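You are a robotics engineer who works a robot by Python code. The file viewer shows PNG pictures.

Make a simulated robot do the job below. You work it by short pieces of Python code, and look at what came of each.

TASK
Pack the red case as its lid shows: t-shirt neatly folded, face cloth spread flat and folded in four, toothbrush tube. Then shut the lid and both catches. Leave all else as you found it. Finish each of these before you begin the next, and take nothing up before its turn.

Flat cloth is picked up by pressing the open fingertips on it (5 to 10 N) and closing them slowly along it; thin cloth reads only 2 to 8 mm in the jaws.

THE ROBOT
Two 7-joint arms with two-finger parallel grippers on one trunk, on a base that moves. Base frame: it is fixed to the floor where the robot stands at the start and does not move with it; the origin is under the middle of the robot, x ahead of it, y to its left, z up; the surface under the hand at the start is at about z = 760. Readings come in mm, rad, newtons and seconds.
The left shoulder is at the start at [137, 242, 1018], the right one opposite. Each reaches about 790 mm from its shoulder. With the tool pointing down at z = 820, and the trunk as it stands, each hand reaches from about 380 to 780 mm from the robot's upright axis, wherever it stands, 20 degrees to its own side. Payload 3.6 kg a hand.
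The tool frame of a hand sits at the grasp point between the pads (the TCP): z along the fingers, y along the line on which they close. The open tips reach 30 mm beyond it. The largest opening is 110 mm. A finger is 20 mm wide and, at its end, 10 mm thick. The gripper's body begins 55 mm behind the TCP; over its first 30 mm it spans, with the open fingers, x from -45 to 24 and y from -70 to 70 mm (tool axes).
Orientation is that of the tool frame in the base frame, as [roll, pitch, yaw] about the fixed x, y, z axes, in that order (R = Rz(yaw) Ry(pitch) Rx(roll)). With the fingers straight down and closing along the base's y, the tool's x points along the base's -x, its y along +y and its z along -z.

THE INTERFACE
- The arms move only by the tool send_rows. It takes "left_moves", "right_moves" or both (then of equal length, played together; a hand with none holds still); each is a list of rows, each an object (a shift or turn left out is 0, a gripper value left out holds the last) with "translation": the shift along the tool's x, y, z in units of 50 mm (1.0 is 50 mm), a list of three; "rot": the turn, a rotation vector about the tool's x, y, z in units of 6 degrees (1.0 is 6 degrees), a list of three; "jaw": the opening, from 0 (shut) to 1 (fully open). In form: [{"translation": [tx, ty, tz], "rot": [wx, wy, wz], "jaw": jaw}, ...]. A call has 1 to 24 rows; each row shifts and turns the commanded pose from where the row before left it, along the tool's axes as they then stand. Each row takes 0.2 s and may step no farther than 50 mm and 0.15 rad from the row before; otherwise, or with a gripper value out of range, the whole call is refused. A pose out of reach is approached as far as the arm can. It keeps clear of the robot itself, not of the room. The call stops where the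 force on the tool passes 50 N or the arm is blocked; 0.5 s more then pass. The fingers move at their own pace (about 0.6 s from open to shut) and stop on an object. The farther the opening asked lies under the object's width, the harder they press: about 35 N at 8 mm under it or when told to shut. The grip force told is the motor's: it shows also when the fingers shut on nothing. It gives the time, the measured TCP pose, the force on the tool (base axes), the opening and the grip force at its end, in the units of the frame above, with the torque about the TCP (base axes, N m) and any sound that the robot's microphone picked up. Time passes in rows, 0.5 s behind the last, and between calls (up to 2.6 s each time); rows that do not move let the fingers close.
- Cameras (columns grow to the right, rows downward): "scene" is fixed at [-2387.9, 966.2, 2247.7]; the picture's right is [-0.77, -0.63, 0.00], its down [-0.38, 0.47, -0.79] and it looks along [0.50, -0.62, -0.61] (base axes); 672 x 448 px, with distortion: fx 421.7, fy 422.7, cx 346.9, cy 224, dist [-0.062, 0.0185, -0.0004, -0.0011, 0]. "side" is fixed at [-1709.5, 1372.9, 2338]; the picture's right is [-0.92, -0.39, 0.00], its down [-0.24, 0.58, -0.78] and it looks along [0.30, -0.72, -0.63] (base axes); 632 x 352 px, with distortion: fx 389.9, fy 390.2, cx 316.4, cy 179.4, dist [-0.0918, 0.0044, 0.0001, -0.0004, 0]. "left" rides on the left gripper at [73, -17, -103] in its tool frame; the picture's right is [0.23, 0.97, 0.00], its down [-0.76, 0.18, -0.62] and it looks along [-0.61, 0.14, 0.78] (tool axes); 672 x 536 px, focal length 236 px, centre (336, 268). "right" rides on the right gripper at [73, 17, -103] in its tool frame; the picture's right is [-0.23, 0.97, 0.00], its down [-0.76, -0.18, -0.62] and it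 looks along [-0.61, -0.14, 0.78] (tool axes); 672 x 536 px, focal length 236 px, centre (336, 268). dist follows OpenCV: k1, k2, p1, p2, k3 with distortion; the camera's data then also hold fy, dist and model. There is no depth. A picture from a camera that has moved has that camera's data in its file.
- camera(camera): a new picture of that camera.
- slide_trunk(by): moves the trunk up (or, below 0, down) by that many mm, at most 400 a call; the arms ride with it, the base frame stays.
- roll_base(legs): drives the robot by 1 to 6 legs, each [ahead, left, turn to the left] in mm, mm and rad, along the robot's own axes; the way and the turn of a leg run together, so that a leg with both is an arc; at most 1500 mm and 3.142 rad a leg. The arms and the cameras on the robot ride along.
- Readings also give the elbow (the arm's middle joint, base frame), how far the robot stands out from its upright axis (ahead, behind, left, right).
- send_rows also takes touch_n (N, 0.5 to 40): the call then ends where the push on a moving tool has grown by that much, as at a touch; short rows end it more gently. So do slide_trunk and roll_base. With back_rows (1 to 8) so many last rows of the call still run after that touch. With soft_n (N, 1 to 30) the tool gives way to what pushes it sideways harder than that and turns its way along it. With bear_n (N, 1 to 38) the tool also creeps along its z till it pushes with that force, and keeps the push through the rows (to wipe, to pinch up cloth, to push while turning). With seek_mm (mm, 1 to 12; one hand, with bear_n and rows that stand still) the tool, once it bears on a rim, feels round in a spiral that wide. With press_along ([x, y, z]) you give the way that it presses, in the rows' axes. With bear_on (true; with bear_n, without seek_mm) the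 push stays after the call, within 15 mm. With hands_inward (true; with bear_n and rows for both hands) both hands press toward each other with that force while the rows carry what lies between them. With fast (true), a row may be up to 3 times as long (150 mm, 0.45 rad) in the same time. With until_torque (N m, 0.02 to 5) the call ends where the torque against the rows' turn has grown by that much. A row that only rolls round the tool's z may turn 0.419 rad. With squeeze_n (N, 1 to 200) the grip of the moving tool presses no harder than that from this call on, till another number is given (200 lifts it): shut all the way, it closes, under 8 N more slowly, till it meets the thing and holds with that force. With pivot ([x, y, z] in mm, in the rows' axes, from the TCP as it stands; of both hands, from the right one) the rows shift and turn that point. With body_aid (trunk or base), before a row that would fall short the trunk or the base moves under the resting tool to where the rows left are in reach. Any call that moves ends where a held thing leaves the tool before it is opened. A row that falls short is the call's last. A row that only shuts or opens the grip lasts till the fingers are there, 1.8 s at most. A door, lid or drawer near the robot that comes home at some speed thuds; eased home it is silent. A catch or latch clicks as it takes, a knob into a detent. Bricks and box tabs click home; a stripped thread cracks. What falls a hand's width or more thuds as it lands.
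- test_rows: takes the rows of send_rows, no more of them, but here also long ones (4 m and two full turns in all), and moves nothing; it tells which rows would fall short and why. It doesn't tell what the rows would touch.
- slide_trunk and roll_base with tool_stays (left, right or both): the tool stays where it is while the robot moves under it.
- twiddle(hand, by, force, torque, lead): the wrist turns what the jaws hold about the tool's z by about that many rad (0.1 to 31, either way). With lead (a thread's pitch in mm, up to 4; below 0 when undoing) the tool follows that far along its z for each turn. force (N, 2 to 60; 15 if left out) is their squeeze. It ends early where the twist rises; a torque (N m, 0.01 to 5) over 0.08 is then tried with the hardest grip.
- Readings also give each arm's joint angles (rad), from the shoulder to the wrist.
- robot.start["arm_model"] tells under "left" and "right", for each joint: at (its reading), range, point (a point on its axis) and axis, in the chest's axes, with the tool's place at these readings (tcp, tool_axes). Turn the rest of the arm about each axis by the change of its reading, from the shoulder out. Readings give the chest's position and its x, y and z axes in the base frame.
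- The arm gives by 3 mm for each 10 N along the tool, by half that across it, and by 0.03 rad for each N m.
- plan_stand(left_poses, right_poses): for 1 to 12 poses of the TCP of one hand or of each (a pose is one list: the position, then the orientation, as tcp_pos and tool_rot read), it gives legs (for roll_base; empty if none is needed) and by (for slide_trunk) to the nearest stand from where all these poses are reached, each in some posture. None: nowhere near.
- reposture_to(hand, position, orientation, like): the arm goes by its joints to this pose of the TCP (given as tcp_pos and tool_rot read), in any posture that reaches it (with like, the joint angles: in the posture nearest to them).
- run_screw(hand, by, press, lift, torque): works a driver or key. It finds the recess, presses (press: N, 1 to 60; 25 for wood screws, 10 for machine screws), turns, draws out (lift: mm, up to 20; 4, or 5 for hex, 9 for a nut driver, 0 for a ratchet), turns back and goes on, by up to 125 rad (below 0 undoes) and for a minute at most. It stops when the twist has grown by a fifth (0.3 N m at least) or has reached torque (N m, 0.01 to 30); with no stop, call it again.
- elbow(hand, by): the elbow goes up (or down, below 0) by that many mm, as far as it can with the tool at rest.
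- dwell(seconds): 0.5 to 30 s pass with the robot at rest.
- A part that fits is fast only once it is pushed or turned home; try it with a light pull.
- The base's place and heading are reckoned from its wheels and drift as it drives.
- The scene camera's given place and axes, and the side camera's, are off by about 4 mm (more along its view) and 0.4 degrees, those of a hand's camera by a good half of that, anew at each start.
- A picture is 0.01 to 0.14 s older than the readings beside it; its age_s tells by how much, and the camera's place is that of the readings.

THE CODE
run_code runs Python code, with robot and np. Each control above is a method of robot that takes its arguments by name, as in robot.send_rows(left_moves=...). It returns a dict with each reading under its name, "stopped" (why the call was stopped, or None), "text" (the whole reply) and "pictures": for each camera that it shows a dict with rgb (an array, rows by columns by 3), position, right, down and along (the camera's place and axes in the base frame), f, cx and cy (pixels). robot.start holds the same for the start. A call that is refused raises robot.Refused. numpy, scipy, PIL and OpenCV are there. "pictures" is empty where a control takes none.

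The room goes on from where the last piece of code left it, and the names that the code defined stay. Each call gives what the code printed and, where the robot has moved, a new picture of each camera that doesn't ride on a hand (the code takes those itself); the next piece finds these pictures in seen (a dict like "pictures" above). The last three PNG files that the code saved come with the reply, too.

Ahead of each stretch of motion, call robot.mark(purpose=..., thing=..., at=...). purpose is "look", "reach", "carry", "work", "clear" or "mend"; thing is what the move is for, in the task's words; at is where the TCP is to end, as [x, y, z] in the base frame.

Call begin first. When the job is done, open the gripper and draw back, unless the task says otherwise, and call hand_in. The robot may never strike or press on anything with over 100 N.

Request:
begin()

```text
The code runs in /workdir/runs/start0.
time: 0.0
left_tcp_pos: [393.1, 116.9, 1012.6]
left_tool_rot: [3.142, 0.0, 3.141]
left_wrist_force: [0.0, 0.0, 0.0]
left_moment: [0.0, 0.0, 0.0]
left_gripper_width: 110.0
left_finger_force: 0.0
left_joint angles: [2.264, 0.6, -1.276, 2.143, -1.859, 2.269, -2.311]
left_elbow: [390.0, 395.1, 1121.9]
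right_tcp_pos: [391.5, -133.0, 1018.1]
right_tool_rot: [3.134, 0.006, 3.138]
right_wrist_force: [0.0, 0.0, 0.0]
right_moment: [0.0, 0.0, 0.0]
right_gripper_width: 110.0
right_finger_force: 0.0
right_joint angles: [2.379, 0.679, -1.381, 2.164, -1.742, 2.162, -2.318]
right_elbow: [366.0, -415.1, 1142.0]
trunk travel left (down, up): [-138.0, 625.0]
robot x, y, heading: [-0.8, 1.5, -0.001]
stands out: [470.0, 320.0, 460.0, 480.0]
chest position: [118.6, 0.1, 1024.5]
chest axes: [[0.9445, 0.0, -0.3286], [0.0, 1.0, 0.0], [0.3286, 0.0, 0.9445]]
at 0 s; pictures: scene, side
```

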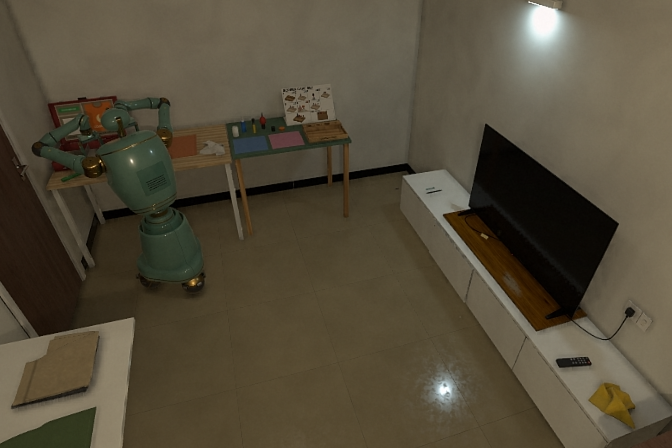

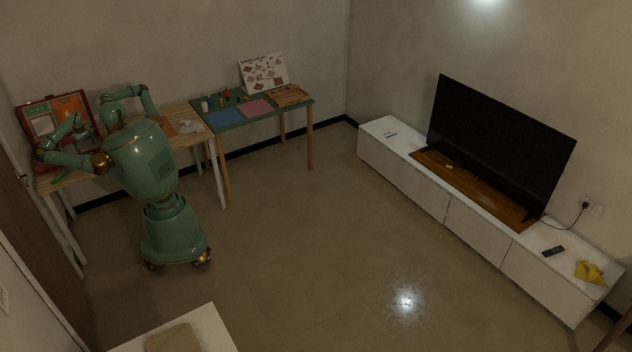

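```python
from PIL import Image
import cv2
print(robot.start.keys())
print(robot.start['arm_model'])
def save(name, rgb, k=1):
    im=Image.fromarray(rgb)
    if k!=1: im=im.resize((int(im.width*k),int(im.height*k)),Image.LANCZOS)
    im.save(name)
L=robot.camera(camera='left'); R=robot.camera(camera='right')
print(L.keys()); print(L['text'])
pl=L['pictures']['left']; pr=R['pictures']['right']
print({k:v for k,v in pl.items() if k!='rgb'})
save('l.png',pl['rgb'],2); save('r.png',pr['rgb'],2)
s=robot.start['pictures']['scene']
print({k:v for k,v in s.items() if k!='rgb'})
save('s.png',s['rgb'][60:220,20:370],4)
```

```text
dict_keys(['stopped', 'text', 'time', 'left_tcp_pos', 'left_tool_rot', 'left_wrist_force', 'left_moment', 'left_gripper_width', 'left_finger_force', 'left_joint angles', 'left_elbow', 'right_tcp_pos', 'right_tool_rot', 'right_wrist_force', 'right_moment', 'right_gripper_width', 'right_finger_force', 'right_joint angles', 'right_elbow', 'trunk travel left (down, up)', 'robot x, y, heading', 'stands out', 'chest position', 'chest axes', 'pictures', 'arm_model'])
{'left': {'at': [2.26334, 0.59987, -1.27566, 2.14361, -1.85965, 2.26893, -2.31012], 'range': [[-1.15192, 2.96706], [-0.40143, 2.56563], [-2.56563, 2.56563], [0.03491, 2.51327], [-2.86234, 2.86234], [-2.86234, 2.86234], [-3.00197, 3.00197]], 'point': [[19.2, 173.7, 0.1], [19.2, 241.7, 0.1], [78.7, 294.6, 49.5], [224.0, 394.8, 181.3], [229.3, 306.8, 220.9], [199.7, 116.9, 258.5], [217.8, 117.0, 206.6]], 'axis': [[0.0, -1.0, 0.0], [-0.639, 0.0, 0.7692], [-0.6349, -0.5646, -0.5275], [0.7377, -0.2401, -0.6309], [0.1512, 0.9696, -0.1923], [0.4398, 0.5828, 0.6834], [-0.3292, -0.0006, 0.9443]], 'slides': [False, False, False, False, False, False, False], 'tcp': [262.2, 117.0, 79.1], 'tool_axes': [[-0.9443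, 0.0006, -0.3292], [0.0004, 1.0, 0.0007], [0.3292, 0.0006, -0.9443]]}, 'right': {'at': [2.37976, 0.67876, -1.38108, 2.16421, -1.74219, 2.16211, -2.31727], 'range': [[-1.15192, 2.96706], [-0.40143, 2.56563], [-2.56563, 2.56563], [0.03491, 2.51327], [-2.86234, 2.86234], [-2.86234, 2.86234], [-3.00197, 3.00197]], 'point': [[19.2, -173.7, 0.1], [19.2, -241.7, 0.1], [69.5, -300.5, 52.8], [195.2, -415.3, 192.7], [207.2, -327.2, 230.8], [195.3, -134.4, 262.7], [213.7, -134.0, 210.8]], 'axis': [[0.0, -1.0, 0.0], [0.724, 0.0, -0.6898], [0.5369, -0.6278, 0.5636], [-0.7927, -0.1468, 0.5917], [-0.0609, 0.9848, 0.1628], [-0.4309, 0.5936, -0.6797], [0.3342, 0.0061, -0.9425]], 'slides': [False, False, False, False, False, False, False], 'tcp': [258.8, -133.2, 83.6], 'tool_axes': [[-0.9425, 0.004, -0.3342], [0.0017, 1.0, 0.0071], [0.3342, 0.0061, -0.9425]]}}
dict_keys(['stopped', 'text', 'taken', 'pictures'])
taken
{'position': array([ 320.2,   99.7, 1116.6]), 'right': array([-2.261e-01,  9.741e-01,  6.000e-04]), 'down': array([0.7617, 0.1765, 0.6235]), 'along': array([ 0.6072,  0.1414, -0.7819]), 'f': 236.3, 'cx': 336.0, 'cy': 268.0, 'age_s': 0.052}
{'position': array([-2387.9,   966.2,  2247.7]), 'right': array([-0.7745, -0.6326,  0.    ]), 'down': array([-0.3843,  0.4705, -0.7944]), 'along': array([ 0.5025, -0.6152, -0.6074]), 'f': 421.7, 'cx': 346.9, 'cy': 224.0, 'fy': 422.7, 'dist': array([-0.062 ,  0.0185, -0.0004, -0.0011,  0.    ]), 'model': 'radial', 'age_s': 0.055}
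at 0 s; pictures: l.png, r.png, s.png
```

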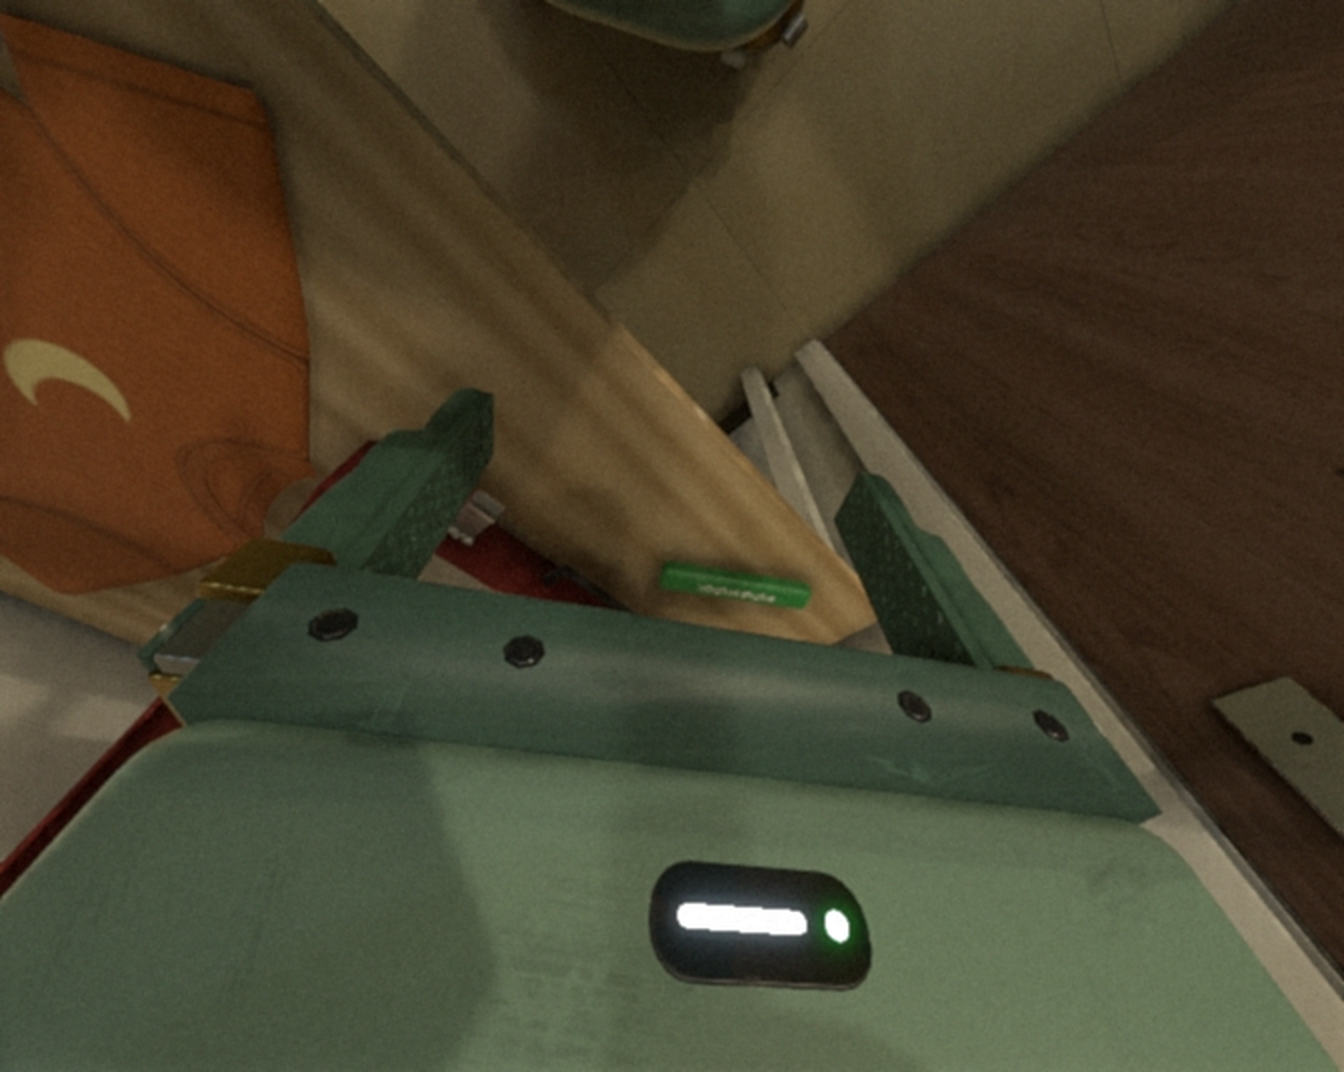

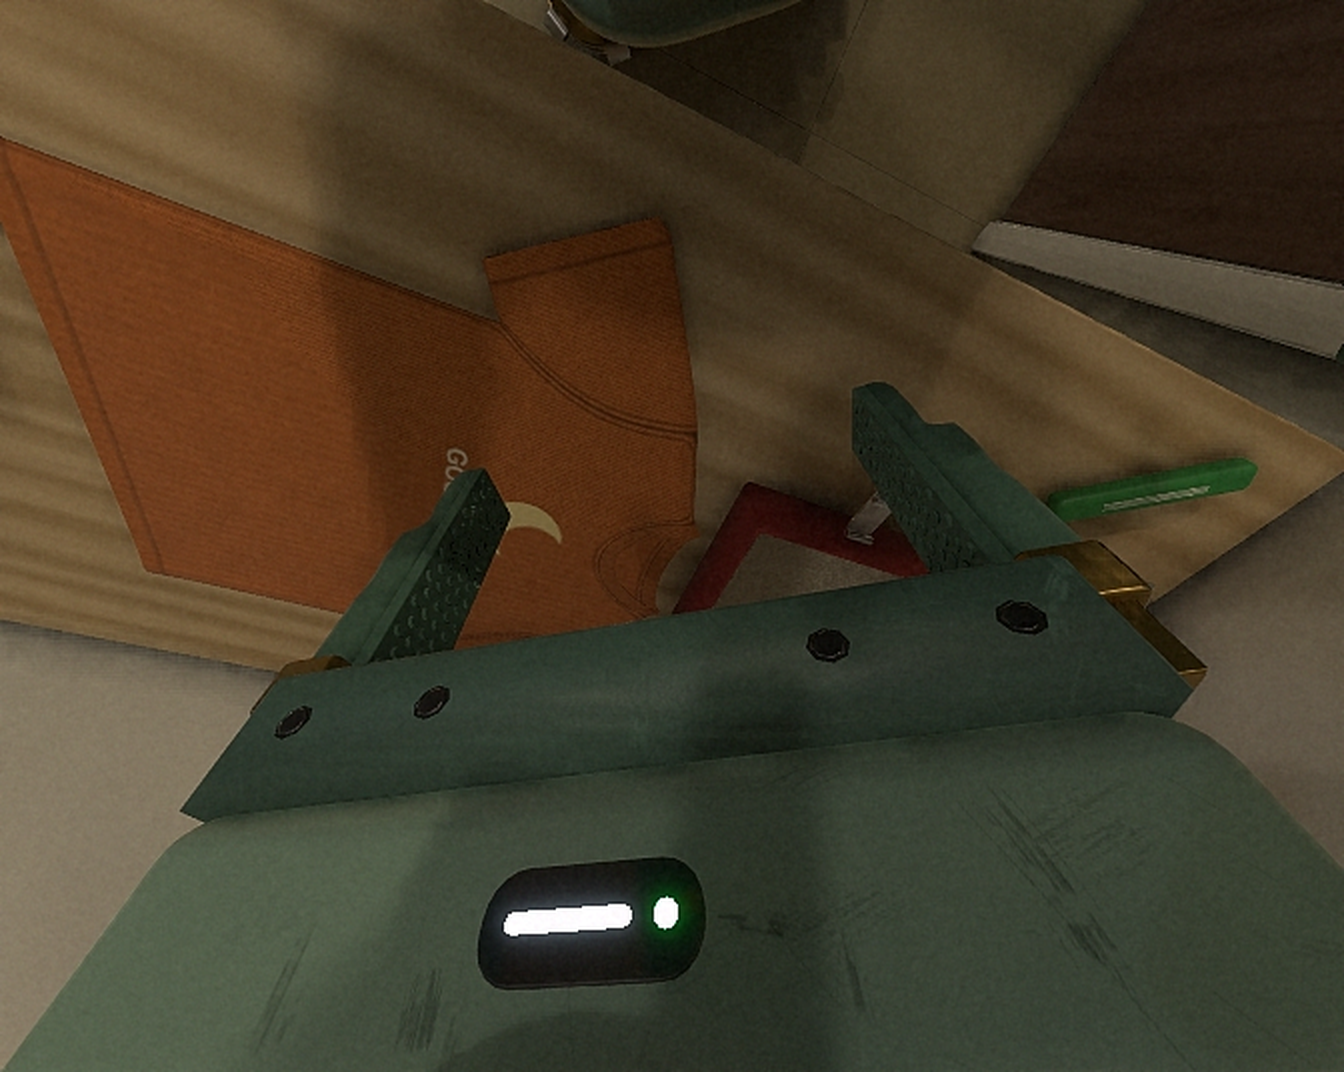

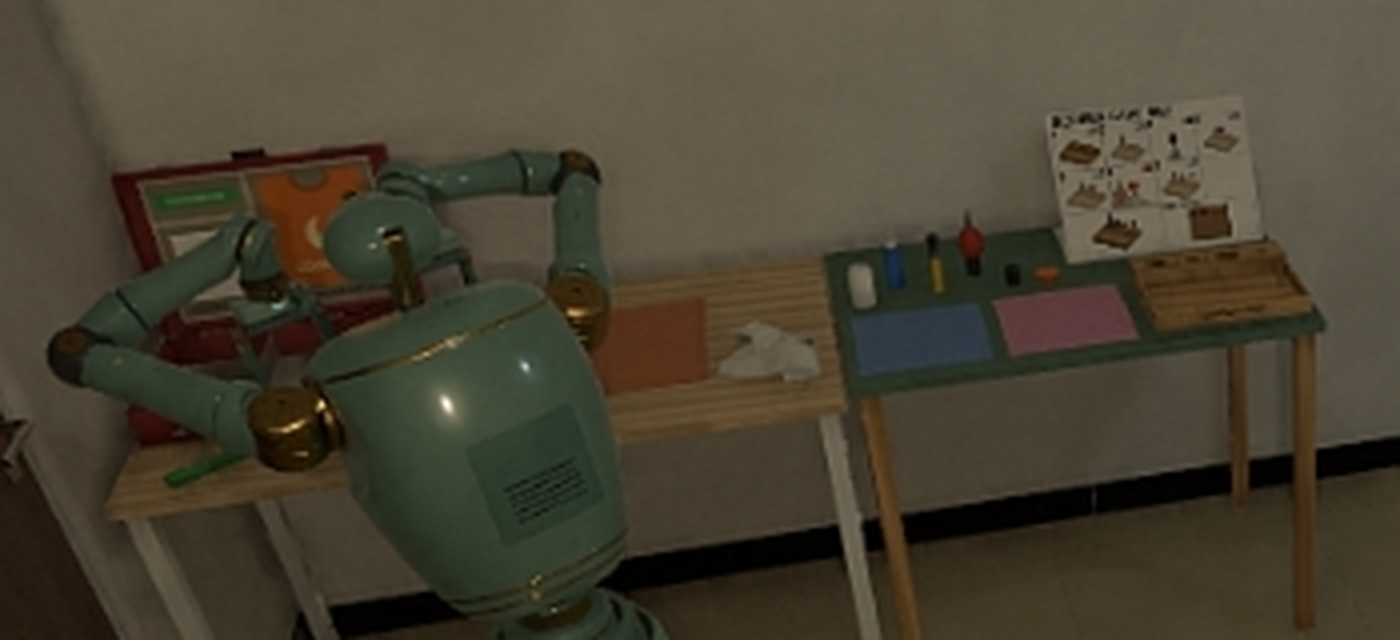

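```python
from scipy.spatial.transform import Rotation as Rot
def proj(cam,P):
    P=np.asarray(P,float); d=P-cam['position']
    x=d@cam['right']; y=d@cam['down']; z=d@cam['along']
    zz=np.where(z>1e-6,z,np.nan)
    a=x/zz; b=y/zz
    if 'dist' in cam and cam['dist'] is not None:
        k1,k2,p1,p2,k3=cam['dist']; r2=a*a+b*b
        f=1+k1*r2+k2*r2**2+k3*r2**3
        a,b=a*f+2*p1*a*b+p2*(r2+2*a*a), b*f+p1*(r2+2*b*b)+2*p2*a*b
    return np.stack([cam['cx']+cam['f']*a, cam['cy']+cam.get('fy',cam['f'])*b],-1)
def ray(cam,u,v):
    a=(u-cam['cx'])/cam['f']; b=(v-cam['cy'])/cam.get('fy',cam['f'])
    if 'dist' in cam and cam['dist'] is not None:
        p=cv2.undistortPoints(np.array([[[a,b]]],float),np.eye(3),np.array(cam['dist'],float))[0,0]; a,b=p
    d=cam['along']+a*cam['right']+b*cam['down']
    return d/np.linalg.norm(d)
def onz(cam,u,v,z):
    d=ray(cam,u,v); t=(z-cam['position'][2])/d[2]; return cam['position']+t*d
def tri(*obs):
    A=np.zeros((3,3)); b=np.zeros(3)
    for cam,u,v in obs:
        d=ray(cam,u,v); M=np.eye(3)-np.outer(d,d); A+=M; b+=M@cam['position']
    P=np.linalg.solve(A,b)
    return P,[float(np.linalg.norm(np.cross(P-c['position'],ray(c,u,v)))) for c,u,v in obs]
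def ortho(cam,z,x0,x1,y0,y1,s=1.0,grid=50,gain=1.5):
    # up = +x, left = +y ; s px per mm
    H=int((x1-x0)*s); W=int((y1-y0)*s)
    xs=x1-(np.arange(H)+.5)/s; ys=y1-(np.arange(W)+.5)/s
    X,Y=np.meshgrid(xs,ys,indexing='ij')
    uv=proj(cam,np.stack([X,Y,np.full_like(X,z)],-1)); uv=np.nan_to_num(uv,nan=-10)-0.5
    im=cv2.remap(cam['rgb'],uv[...,0].astype(np.float32),uv[...,1].astype(np.float32),cv2.INTER_CUBIC)
    im=np.clip(im.astype(float)*gain,0,255).astype(np.uint8)
    if grid:
        ov=im.copy()
        for x in range(int(np.ceil(x0/grid))*grid,int(x1)+1,grid):
            r=int((x1-x)*s); cv2.line(ov,(0,r),(W,r),(0,255,255),1)
        for y in range(int(np.ceil(y0/grid))*grid,int(y1)+1,grid):
            c=int((y1-y)*s); cv2.line(ov,(c,0),(c,H),(0,255,255),1)
        im=cv2.addWeighted(ov,.3,im,.7,0)
        for x in range(int(np.ceil(x0/grid))*grid,int(x1)+1,grid):
            cv2.putText(im,str(x),(2,int((x1-x)*s)-2),0,.4,(255,255,0),1)
        for y in range(int(np.ceil(y0/grid))*grid,int(y1)+1,grid):
            cv2.putText(im,str(y),(int((y1-y)*s)+2,12),0,.4,(255,255,0),1)
    return im
sd=robot.start['pictures']['side']
save('a.png',ortho(pr,760,100,1000,-900,700,1))
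save('b.png',ortho(s,760,100,1000,-900,700,1))
save('c.png',np.clip(sd['rgb'][60:220,0:260]*1.5,0,255).astype(np.uint8),5)
```

```text
at 0 s; pictures: a.png, b.png, c.png
```

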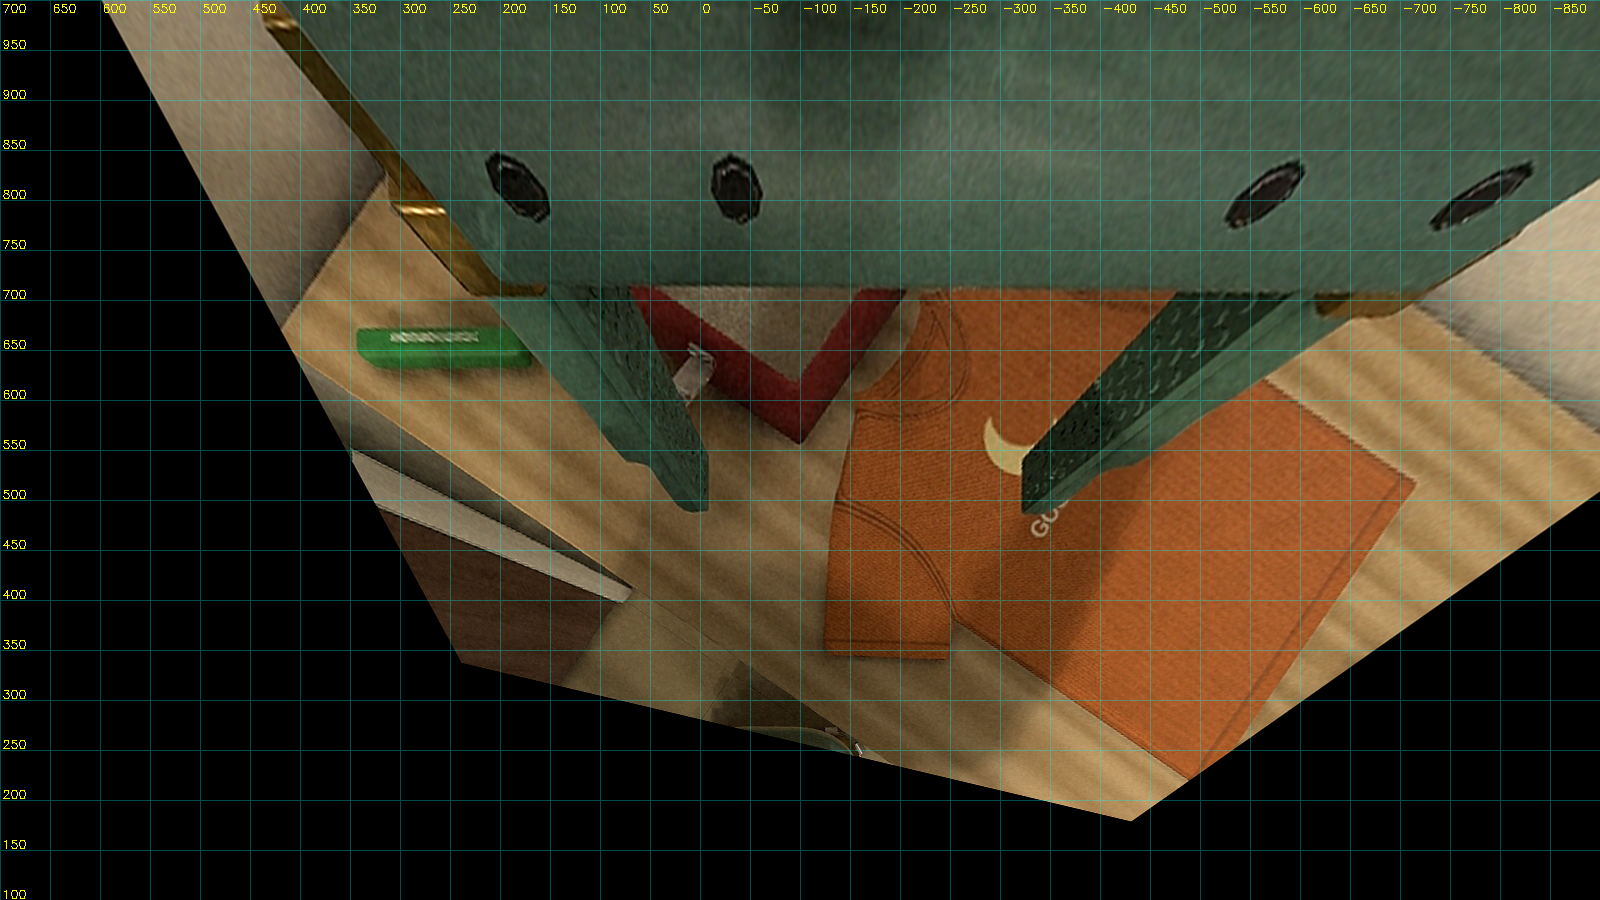

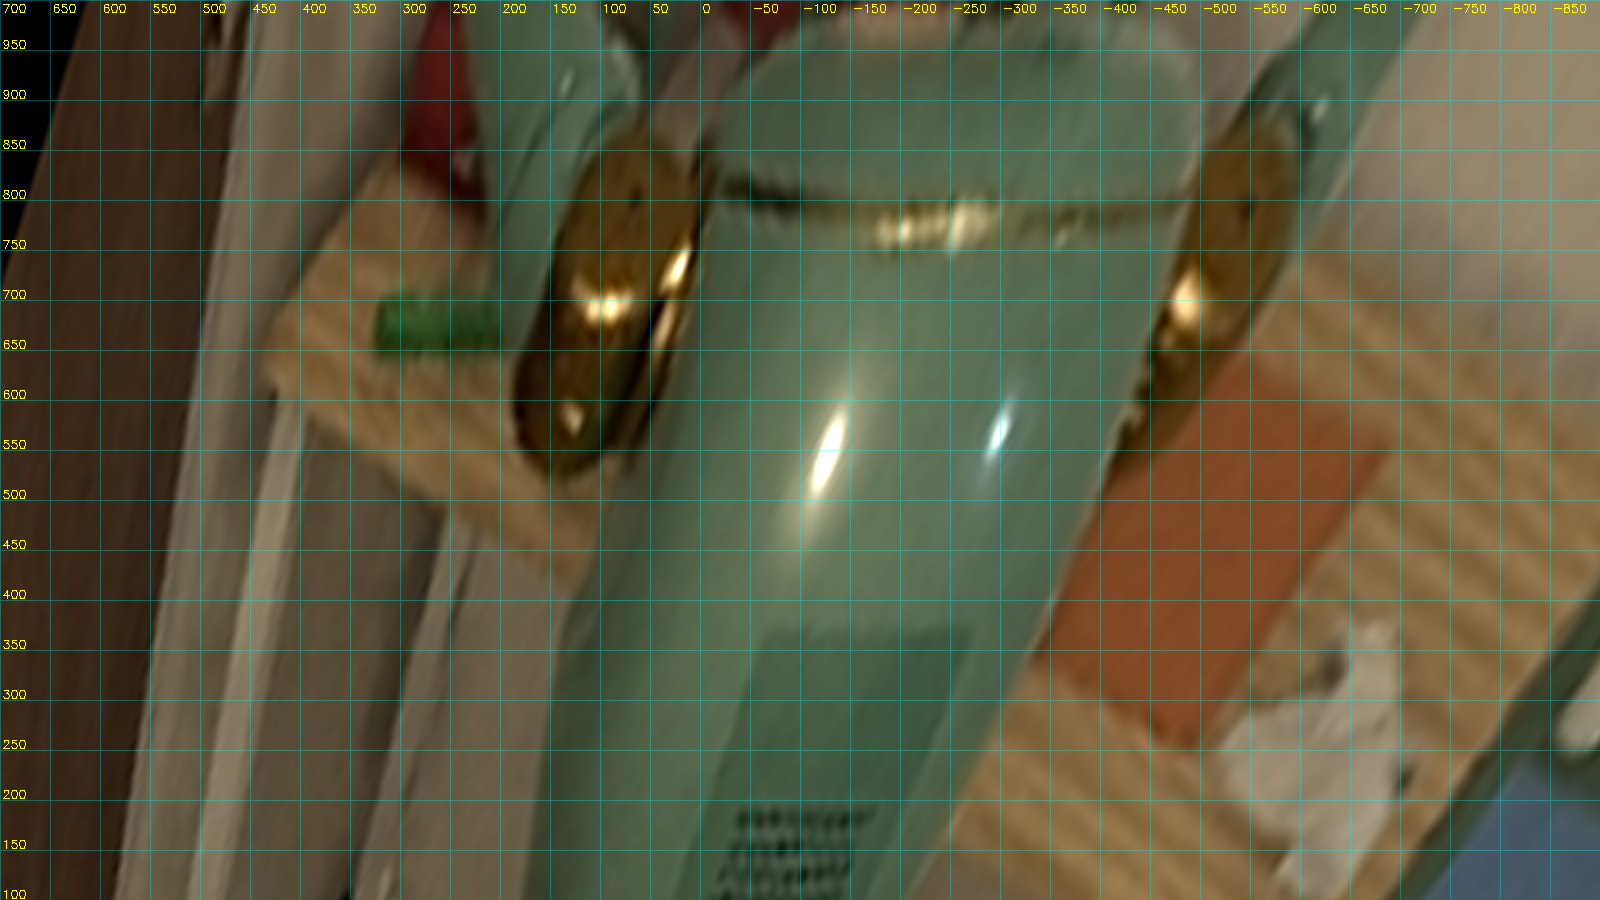

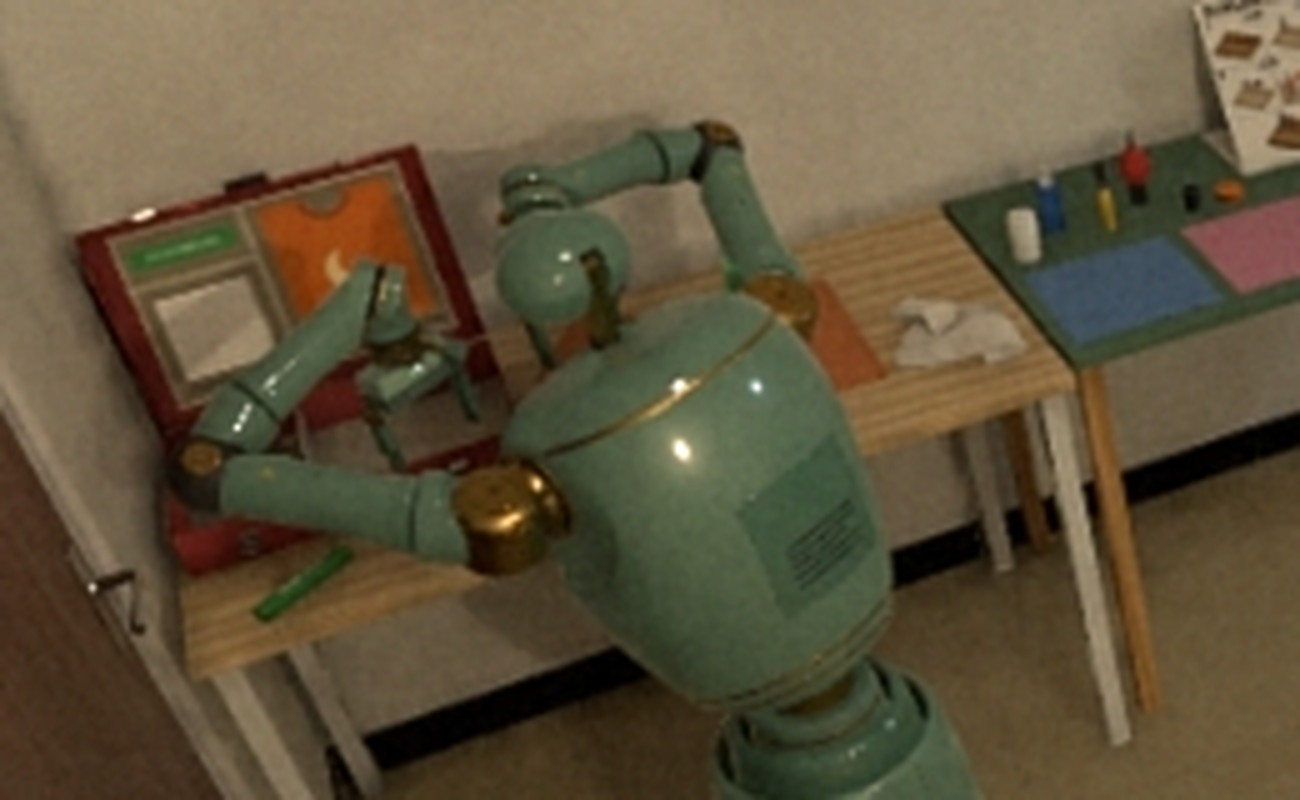

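```python
for nm,a,b in [('sleeve c1',(257/2,92/2),(661/2,218/2)),('moon tip',(130/2,421/2),(560/2,544/2)),('case corner',(372/2,440/2),(750/2,483/2)),('shoulder seam',(308/2,360/2),(696/2,437/2))]:
    print(nm,tri((pl,*a),(pr,*b)))
for p in [(1344/2,451/2),(985/2,262/2),(540/2,28/2)]: print(onz(pr,*p,760))
for p in [(860/2,585/2),(620/2,325/2),(322/2,5/2)]: print(onz(pl,*p,760))
TH=np.radians(-35.0)
def setT(th):
    global TH,RT
    TH=th; RT=Rot.from_euler('z',TH).as_matrix()
setT(TH)
def T2B(p): return np.asarray(p,float)@RT.T
def B2T(p): return np.asarray(p,float)@RT
def camT(c):
    d=dict(c)
    for k in ['position','right','down','along']: d[k]=B2T(c[k])
    return d
save('a.png',ortho(camT(pr),760,200,1000,-900,800,1))
save('b.png',ortho(camT(s),760,200,1000,-900,800,1))
save('c.png',ortho(camT(sd),760,200,1000,-900,800,1))
```

```text
sleeve c1 (array([ 344.58421257, -127.00272207,  764.1820999 ]), [1.1643581406447758, 1.1643581406448043])
moon tip (array([ 581.87172688, -290.14071262,  759.81906728]), [1.2620056881162391, 1.2620056881161739])
case corner (array([551.48933048, -98.45606653, 766.05729449]), [1.1991094427781914, 1.1991094427781488])
shoulder seam (array([ 496.26365137, -135.87575223,  763.59552518]), [2.6059469189302584, 2.6059469189302327])
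[646.06249132 406.1879228  760.        ]
[420.35644973  78.04146467 760.        ]
[ 250.92675541 -168.46158296  760.        ]
[616.72949166 371.84210969 760.        ]
[418.40335093  84.70699999 760.        ]
[300.67849604 -87.46578482 760.        ]
at 0 s; pictures: a.png, b.png, c.png
```

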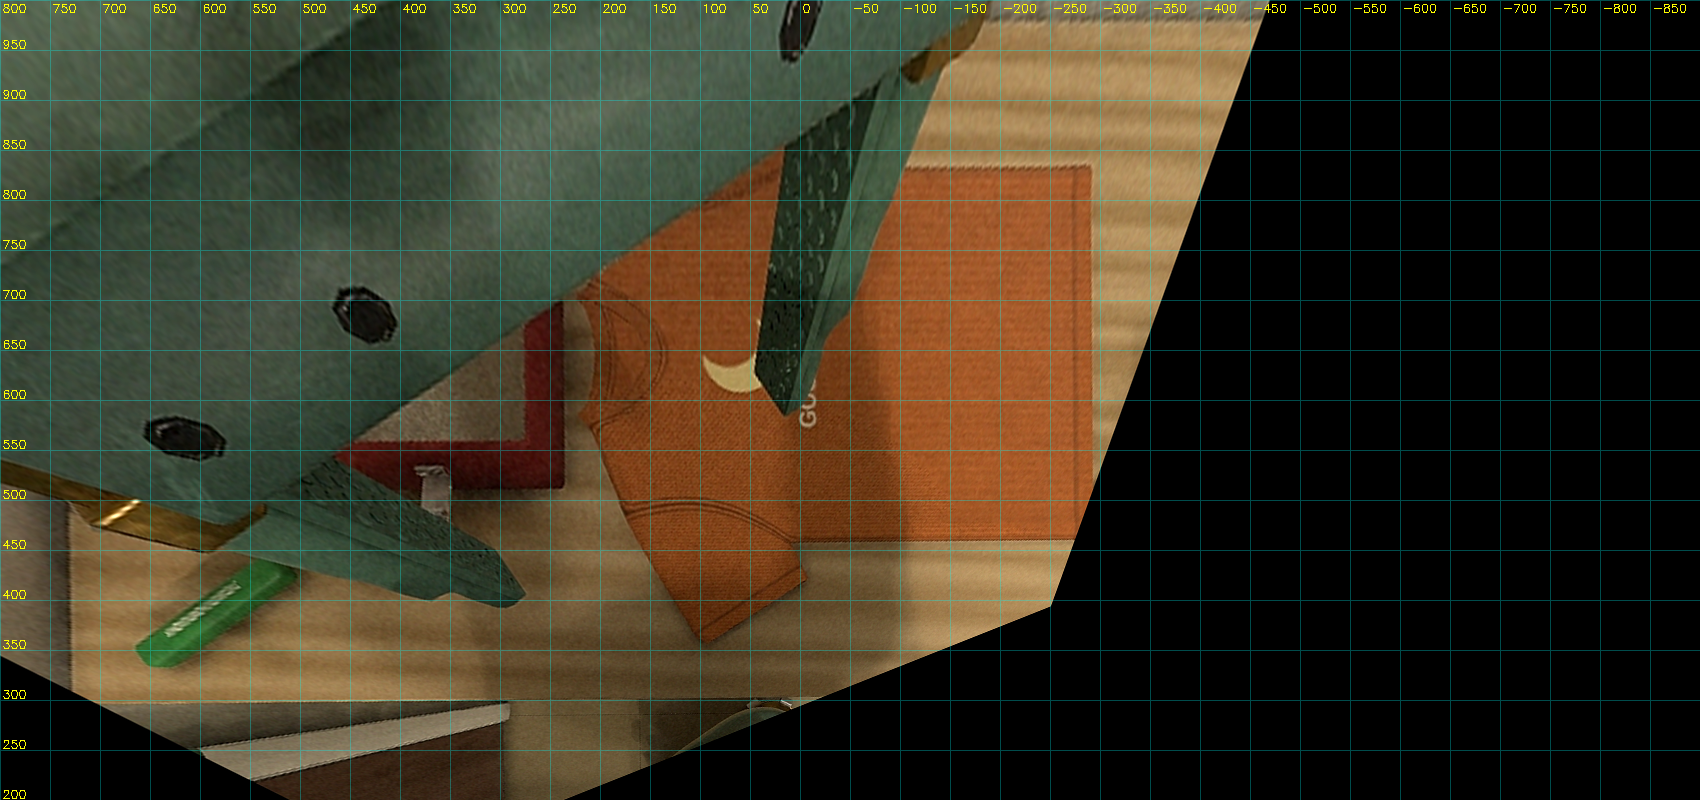

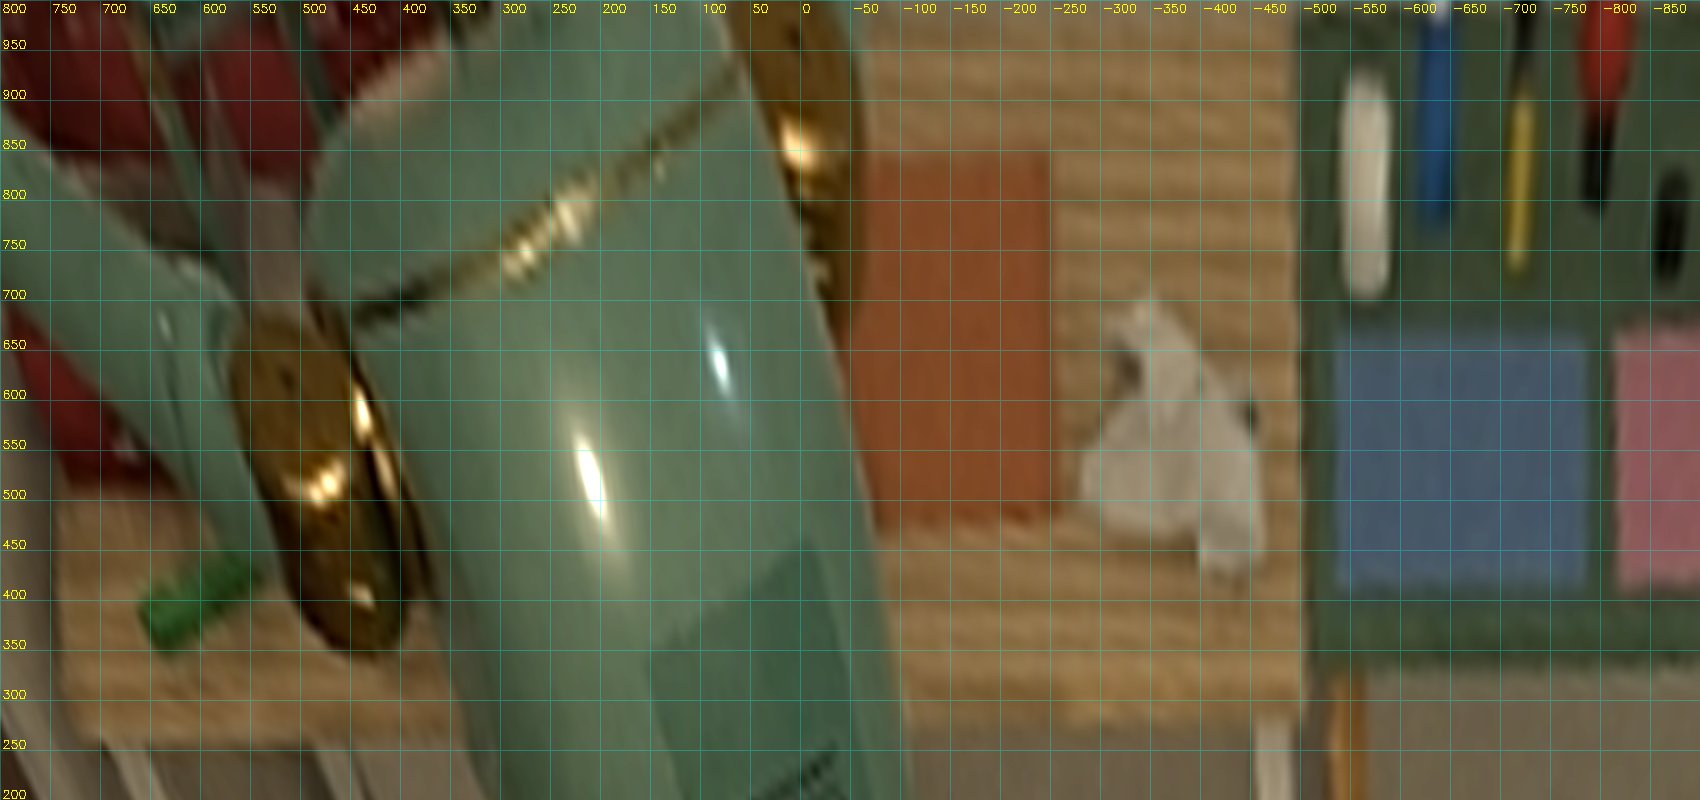

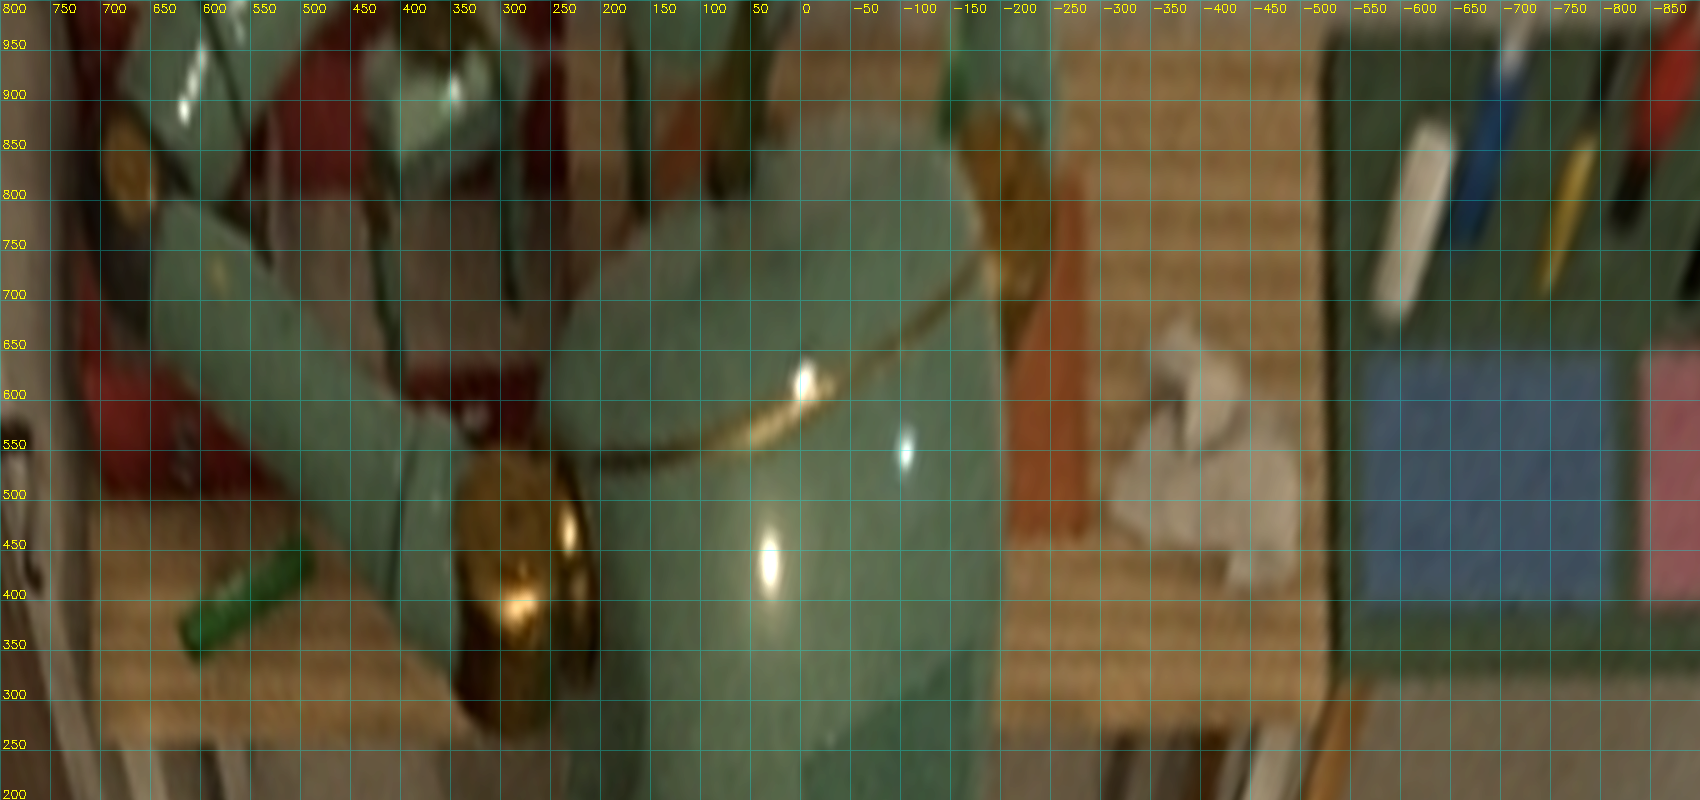

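```python
from scipy.optimize import least_squares
AM=robot.start['arm_model']
def fk_chest(hand,q,full=False):
    m=AM[hand]; Rm=np.eye(3); t=np.zeros(3); pts=[]
    for i in range(7):
        ax=np.array(m['axis'][i]); ax/=np.linalg.norm(ax); p=np.array(m['point'][i])
        pts.append(Rm@p+t)
        Ri=cv2.Rodrigues(ax*(q[i]-m['at'][i]))[0]
        t=t+Rm@(p-Ri@p); Rm=Rm@Ri
    P=Rm@np.array(m['tcp'])+t; A=Rm@np.array(m['tool_axes']).T
    return (P,A,pts) if full else (P,A)
st=robot.start
C=np.array(st['chest axes']).T; cp=np.array(st['chest position'])
for h in ['left','right']:
    P,A,pts=fk_chest(h,st[h+'_joint angles'],True)
    print(C@P+cp, Rot.from_matrix(C@A).as_euler('xyz'), np.round([C@p+cp for p in pts]))
def draw(cam,pts,k,box,gain=1.6):
    x0,y0,x1,y1=box
    im=cv2.resize(np.clip(cam['rgb'][y0:y1,x0:x1]*gain,0,255).astype(np.uint8),None,fx=k,fy=k,interpolation=cv2.INTER_CUBIC)
    for P in pts:
        uv=proj(cam,P)
        if np.isfinite(uv).all(): cv2.circle(im,(int((uv[0]-x0)*k),int((uv[1]-y0)*k)),2,(255,0,0),-1)
    return im
ring=lambda r,z,cx=0:[[cx+r*np.cos(a),r*np.sin(a),z] for a in np.linspace(0,2*np.pi,40)]
pts=ring(280,50)+ring(150,760)+[[0,0,z] for z in range(0,1300,100)]
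save('a.png',draw(s,pts,4,(20,80,260,310))); save('b.png',draw(sd,pts,4,(10,70,250,290)))
def Rdown(yaw):  # yaw of closing direction relative to table y
    return Rot.from_euler('z',TH+yaw).as_matrix()@np.diag([-1.,1,-1])
def pose6(pT,Rm): return list(T2B(pT))+list(Rot.from_matrix(Rm).as_euler('xyz'))
print(robot.plan_stand(left_poses=[pose6([905,75,790],Rdown(0))],right_poses=[pose6([815,-270,790],Rdown(0))]))
print(robot.plan_stand(left_poses=[pose6([385,75,790],Rdown(0)),pose6([700,75,790],Rdown(0))],right_poses=[pose6([475,-270,790],Rdown(0))]))
```

```text
[ 392.26852644  117.14444886 1013.2261275 ] [3.14101274e+00 2.82227620e-04 3.14072486e+00] [[ 137.  174. 1018.]
 [ 137.  242. 1018.]
 [ 209.  295. 1045.]
 [ 390.  395. 1122.]
 [ 408.  307. 1158.]
 [ 392.  117. 1203.]
 [ 392.  117. 1148.]]
[ 390.54918088 -133.12359341 1018.28833856] [3.13511452 0.005075   3.13806412] [[ 137. -174. 1018.]
 [ 137. -242. 1018.]
 [ 202. -300. 1051.]
 [ 366. -415. 1142.]
 [ 390. -327. 1174.]
 [ 390. -134. 1208.]
 [ 390. -134. 1153.]]
{'stopped': None, 'text': 'legs: None\nby: None', 'legs': None, 'by': None, 'pictures': {}}
{'stopped': None, 'text': 'legs: [[75.0, 0.0, 0.0], [0.0, 0.0, -1.047]]\nby: 100.0', 'legs': [[75.0, 0.0, 0.0], [0.0, 0.0, -1.047]], 'by': 100.0, 'pictures': {}}
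at 0 s; pictures: scene, side, a.png, b.png
```

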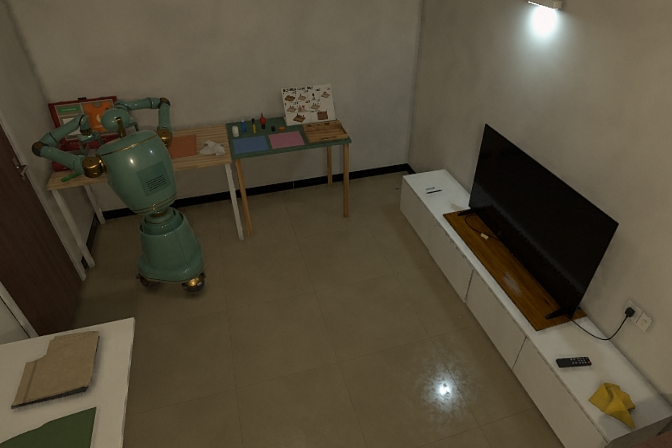

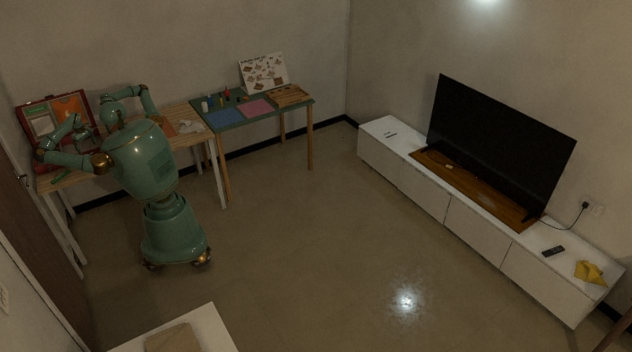

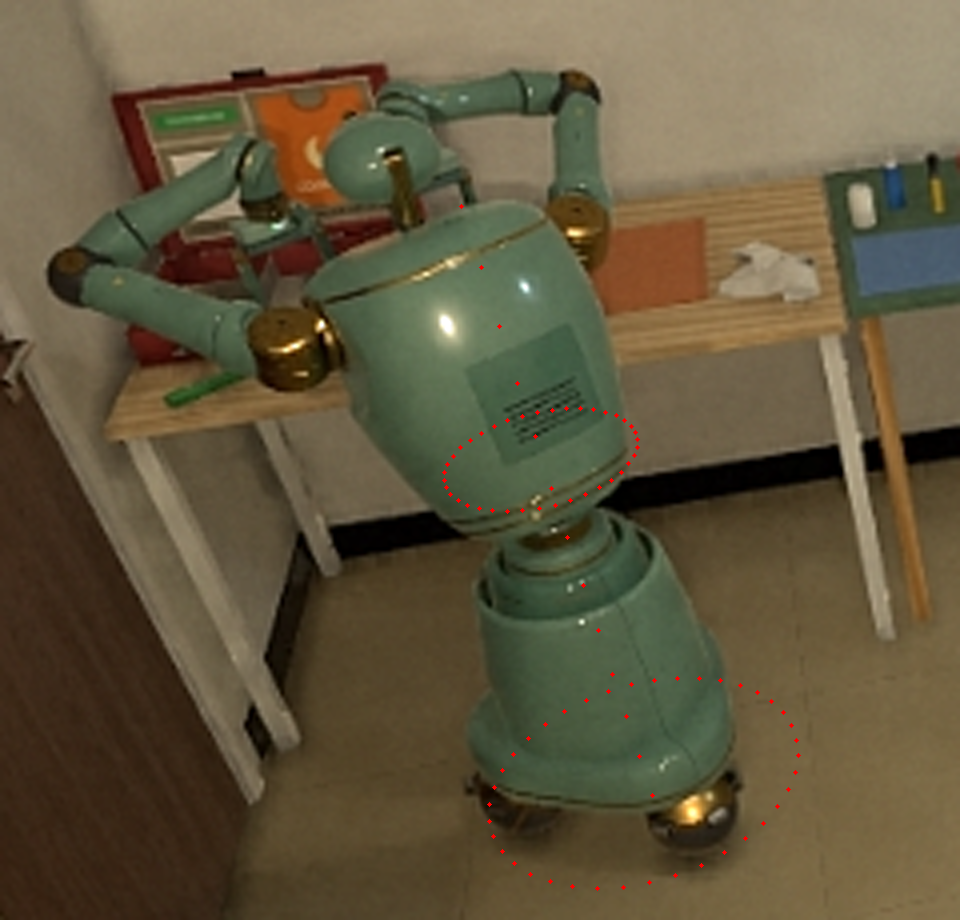

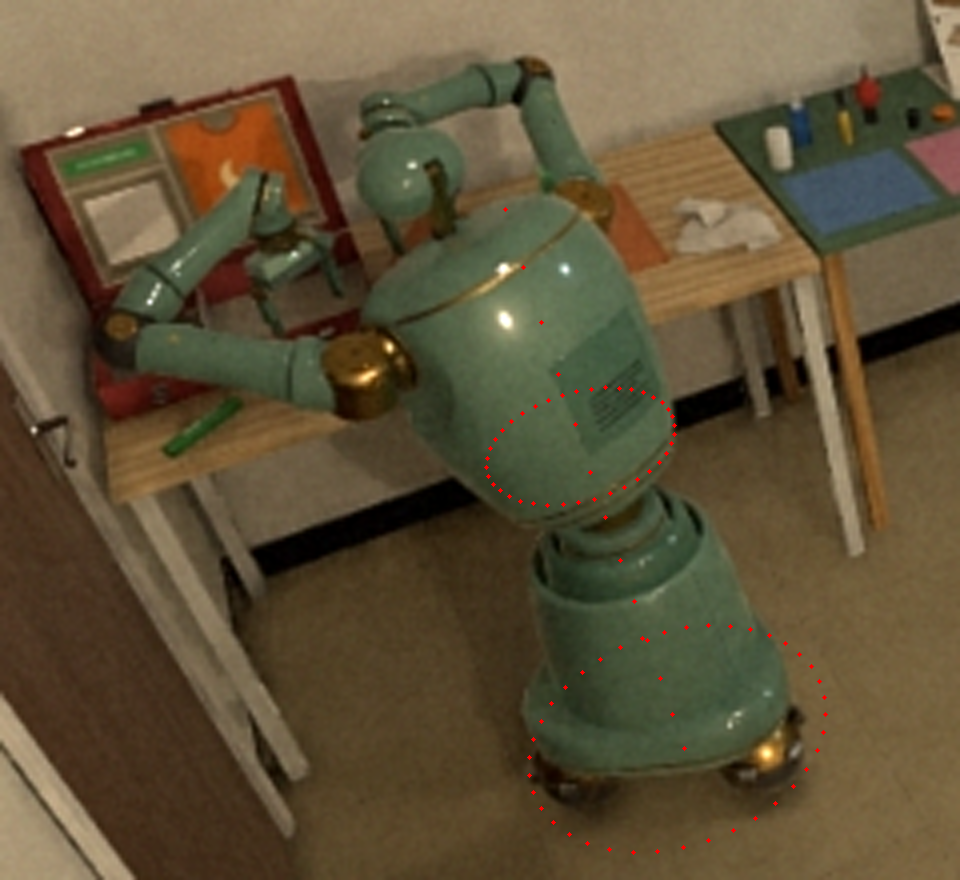

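```python
def Rt(yaw=0,tilt=0,tdir=0):
    # down, closing axis turned by yaw from table y; then fingers lean by tilt toward table direction tdir
    ax=np.array([np.sin(tdir),-np.cos(tdir),0])
    return RT@Rot.from_rotvec(ax*tilt).as_matrix()@Rot.from_euler('z',yaw).as_matrix()@np.diag([-1.,1,-1])
print(B2T(Rt(0,.3,0)[:,2]))
for x in [780,810,840,870,900]:
  for t in [0,.35]:
    r=robot.plan_stand(left_poses=[pose6([x,75,790],Rt(0,t))],right_poses=[pose6([x-90,-270,790],Rt(0,t))])
    print(x,t,r['legs'],r['by'])
```

```text
[ 2.95520207e-01  3.64308356e-18 -9.55336489e-01]
780 0 [[75.0, -300.0, 0.0], [0.0, 0.0, -0.524]] 100.0
780 0.35 [[150.0, -150.0, 0.0], [0.0, 0.0, -0.524]] 100.0
810 0 [[75.0, -300.0, 0.0], [0.0, 0.0, -0.524]] 100.0
810 0.35 [[75.0, -300.0, 0.0], [0.0, 0.0, -0.524]] 100.0
840 0 [[75.0, -300.0, 0.0], [0.0, 0.0, -0.524]] 100.0
840 0.35 [[75.0, -300.0, 0.0], [0.0, 0.0, -0.524]] 100.0
870 0 None None
870 0.35 [[75.0, -300.0, 0.0], [0.0, 0.0, -0.524]] 100.0
900 0 None None
900 0.35 [[75.0, -300.0, 0.0], [0.0, 0.0, -0.524]] 100.0
at 0 s; pictures: scene, side
```

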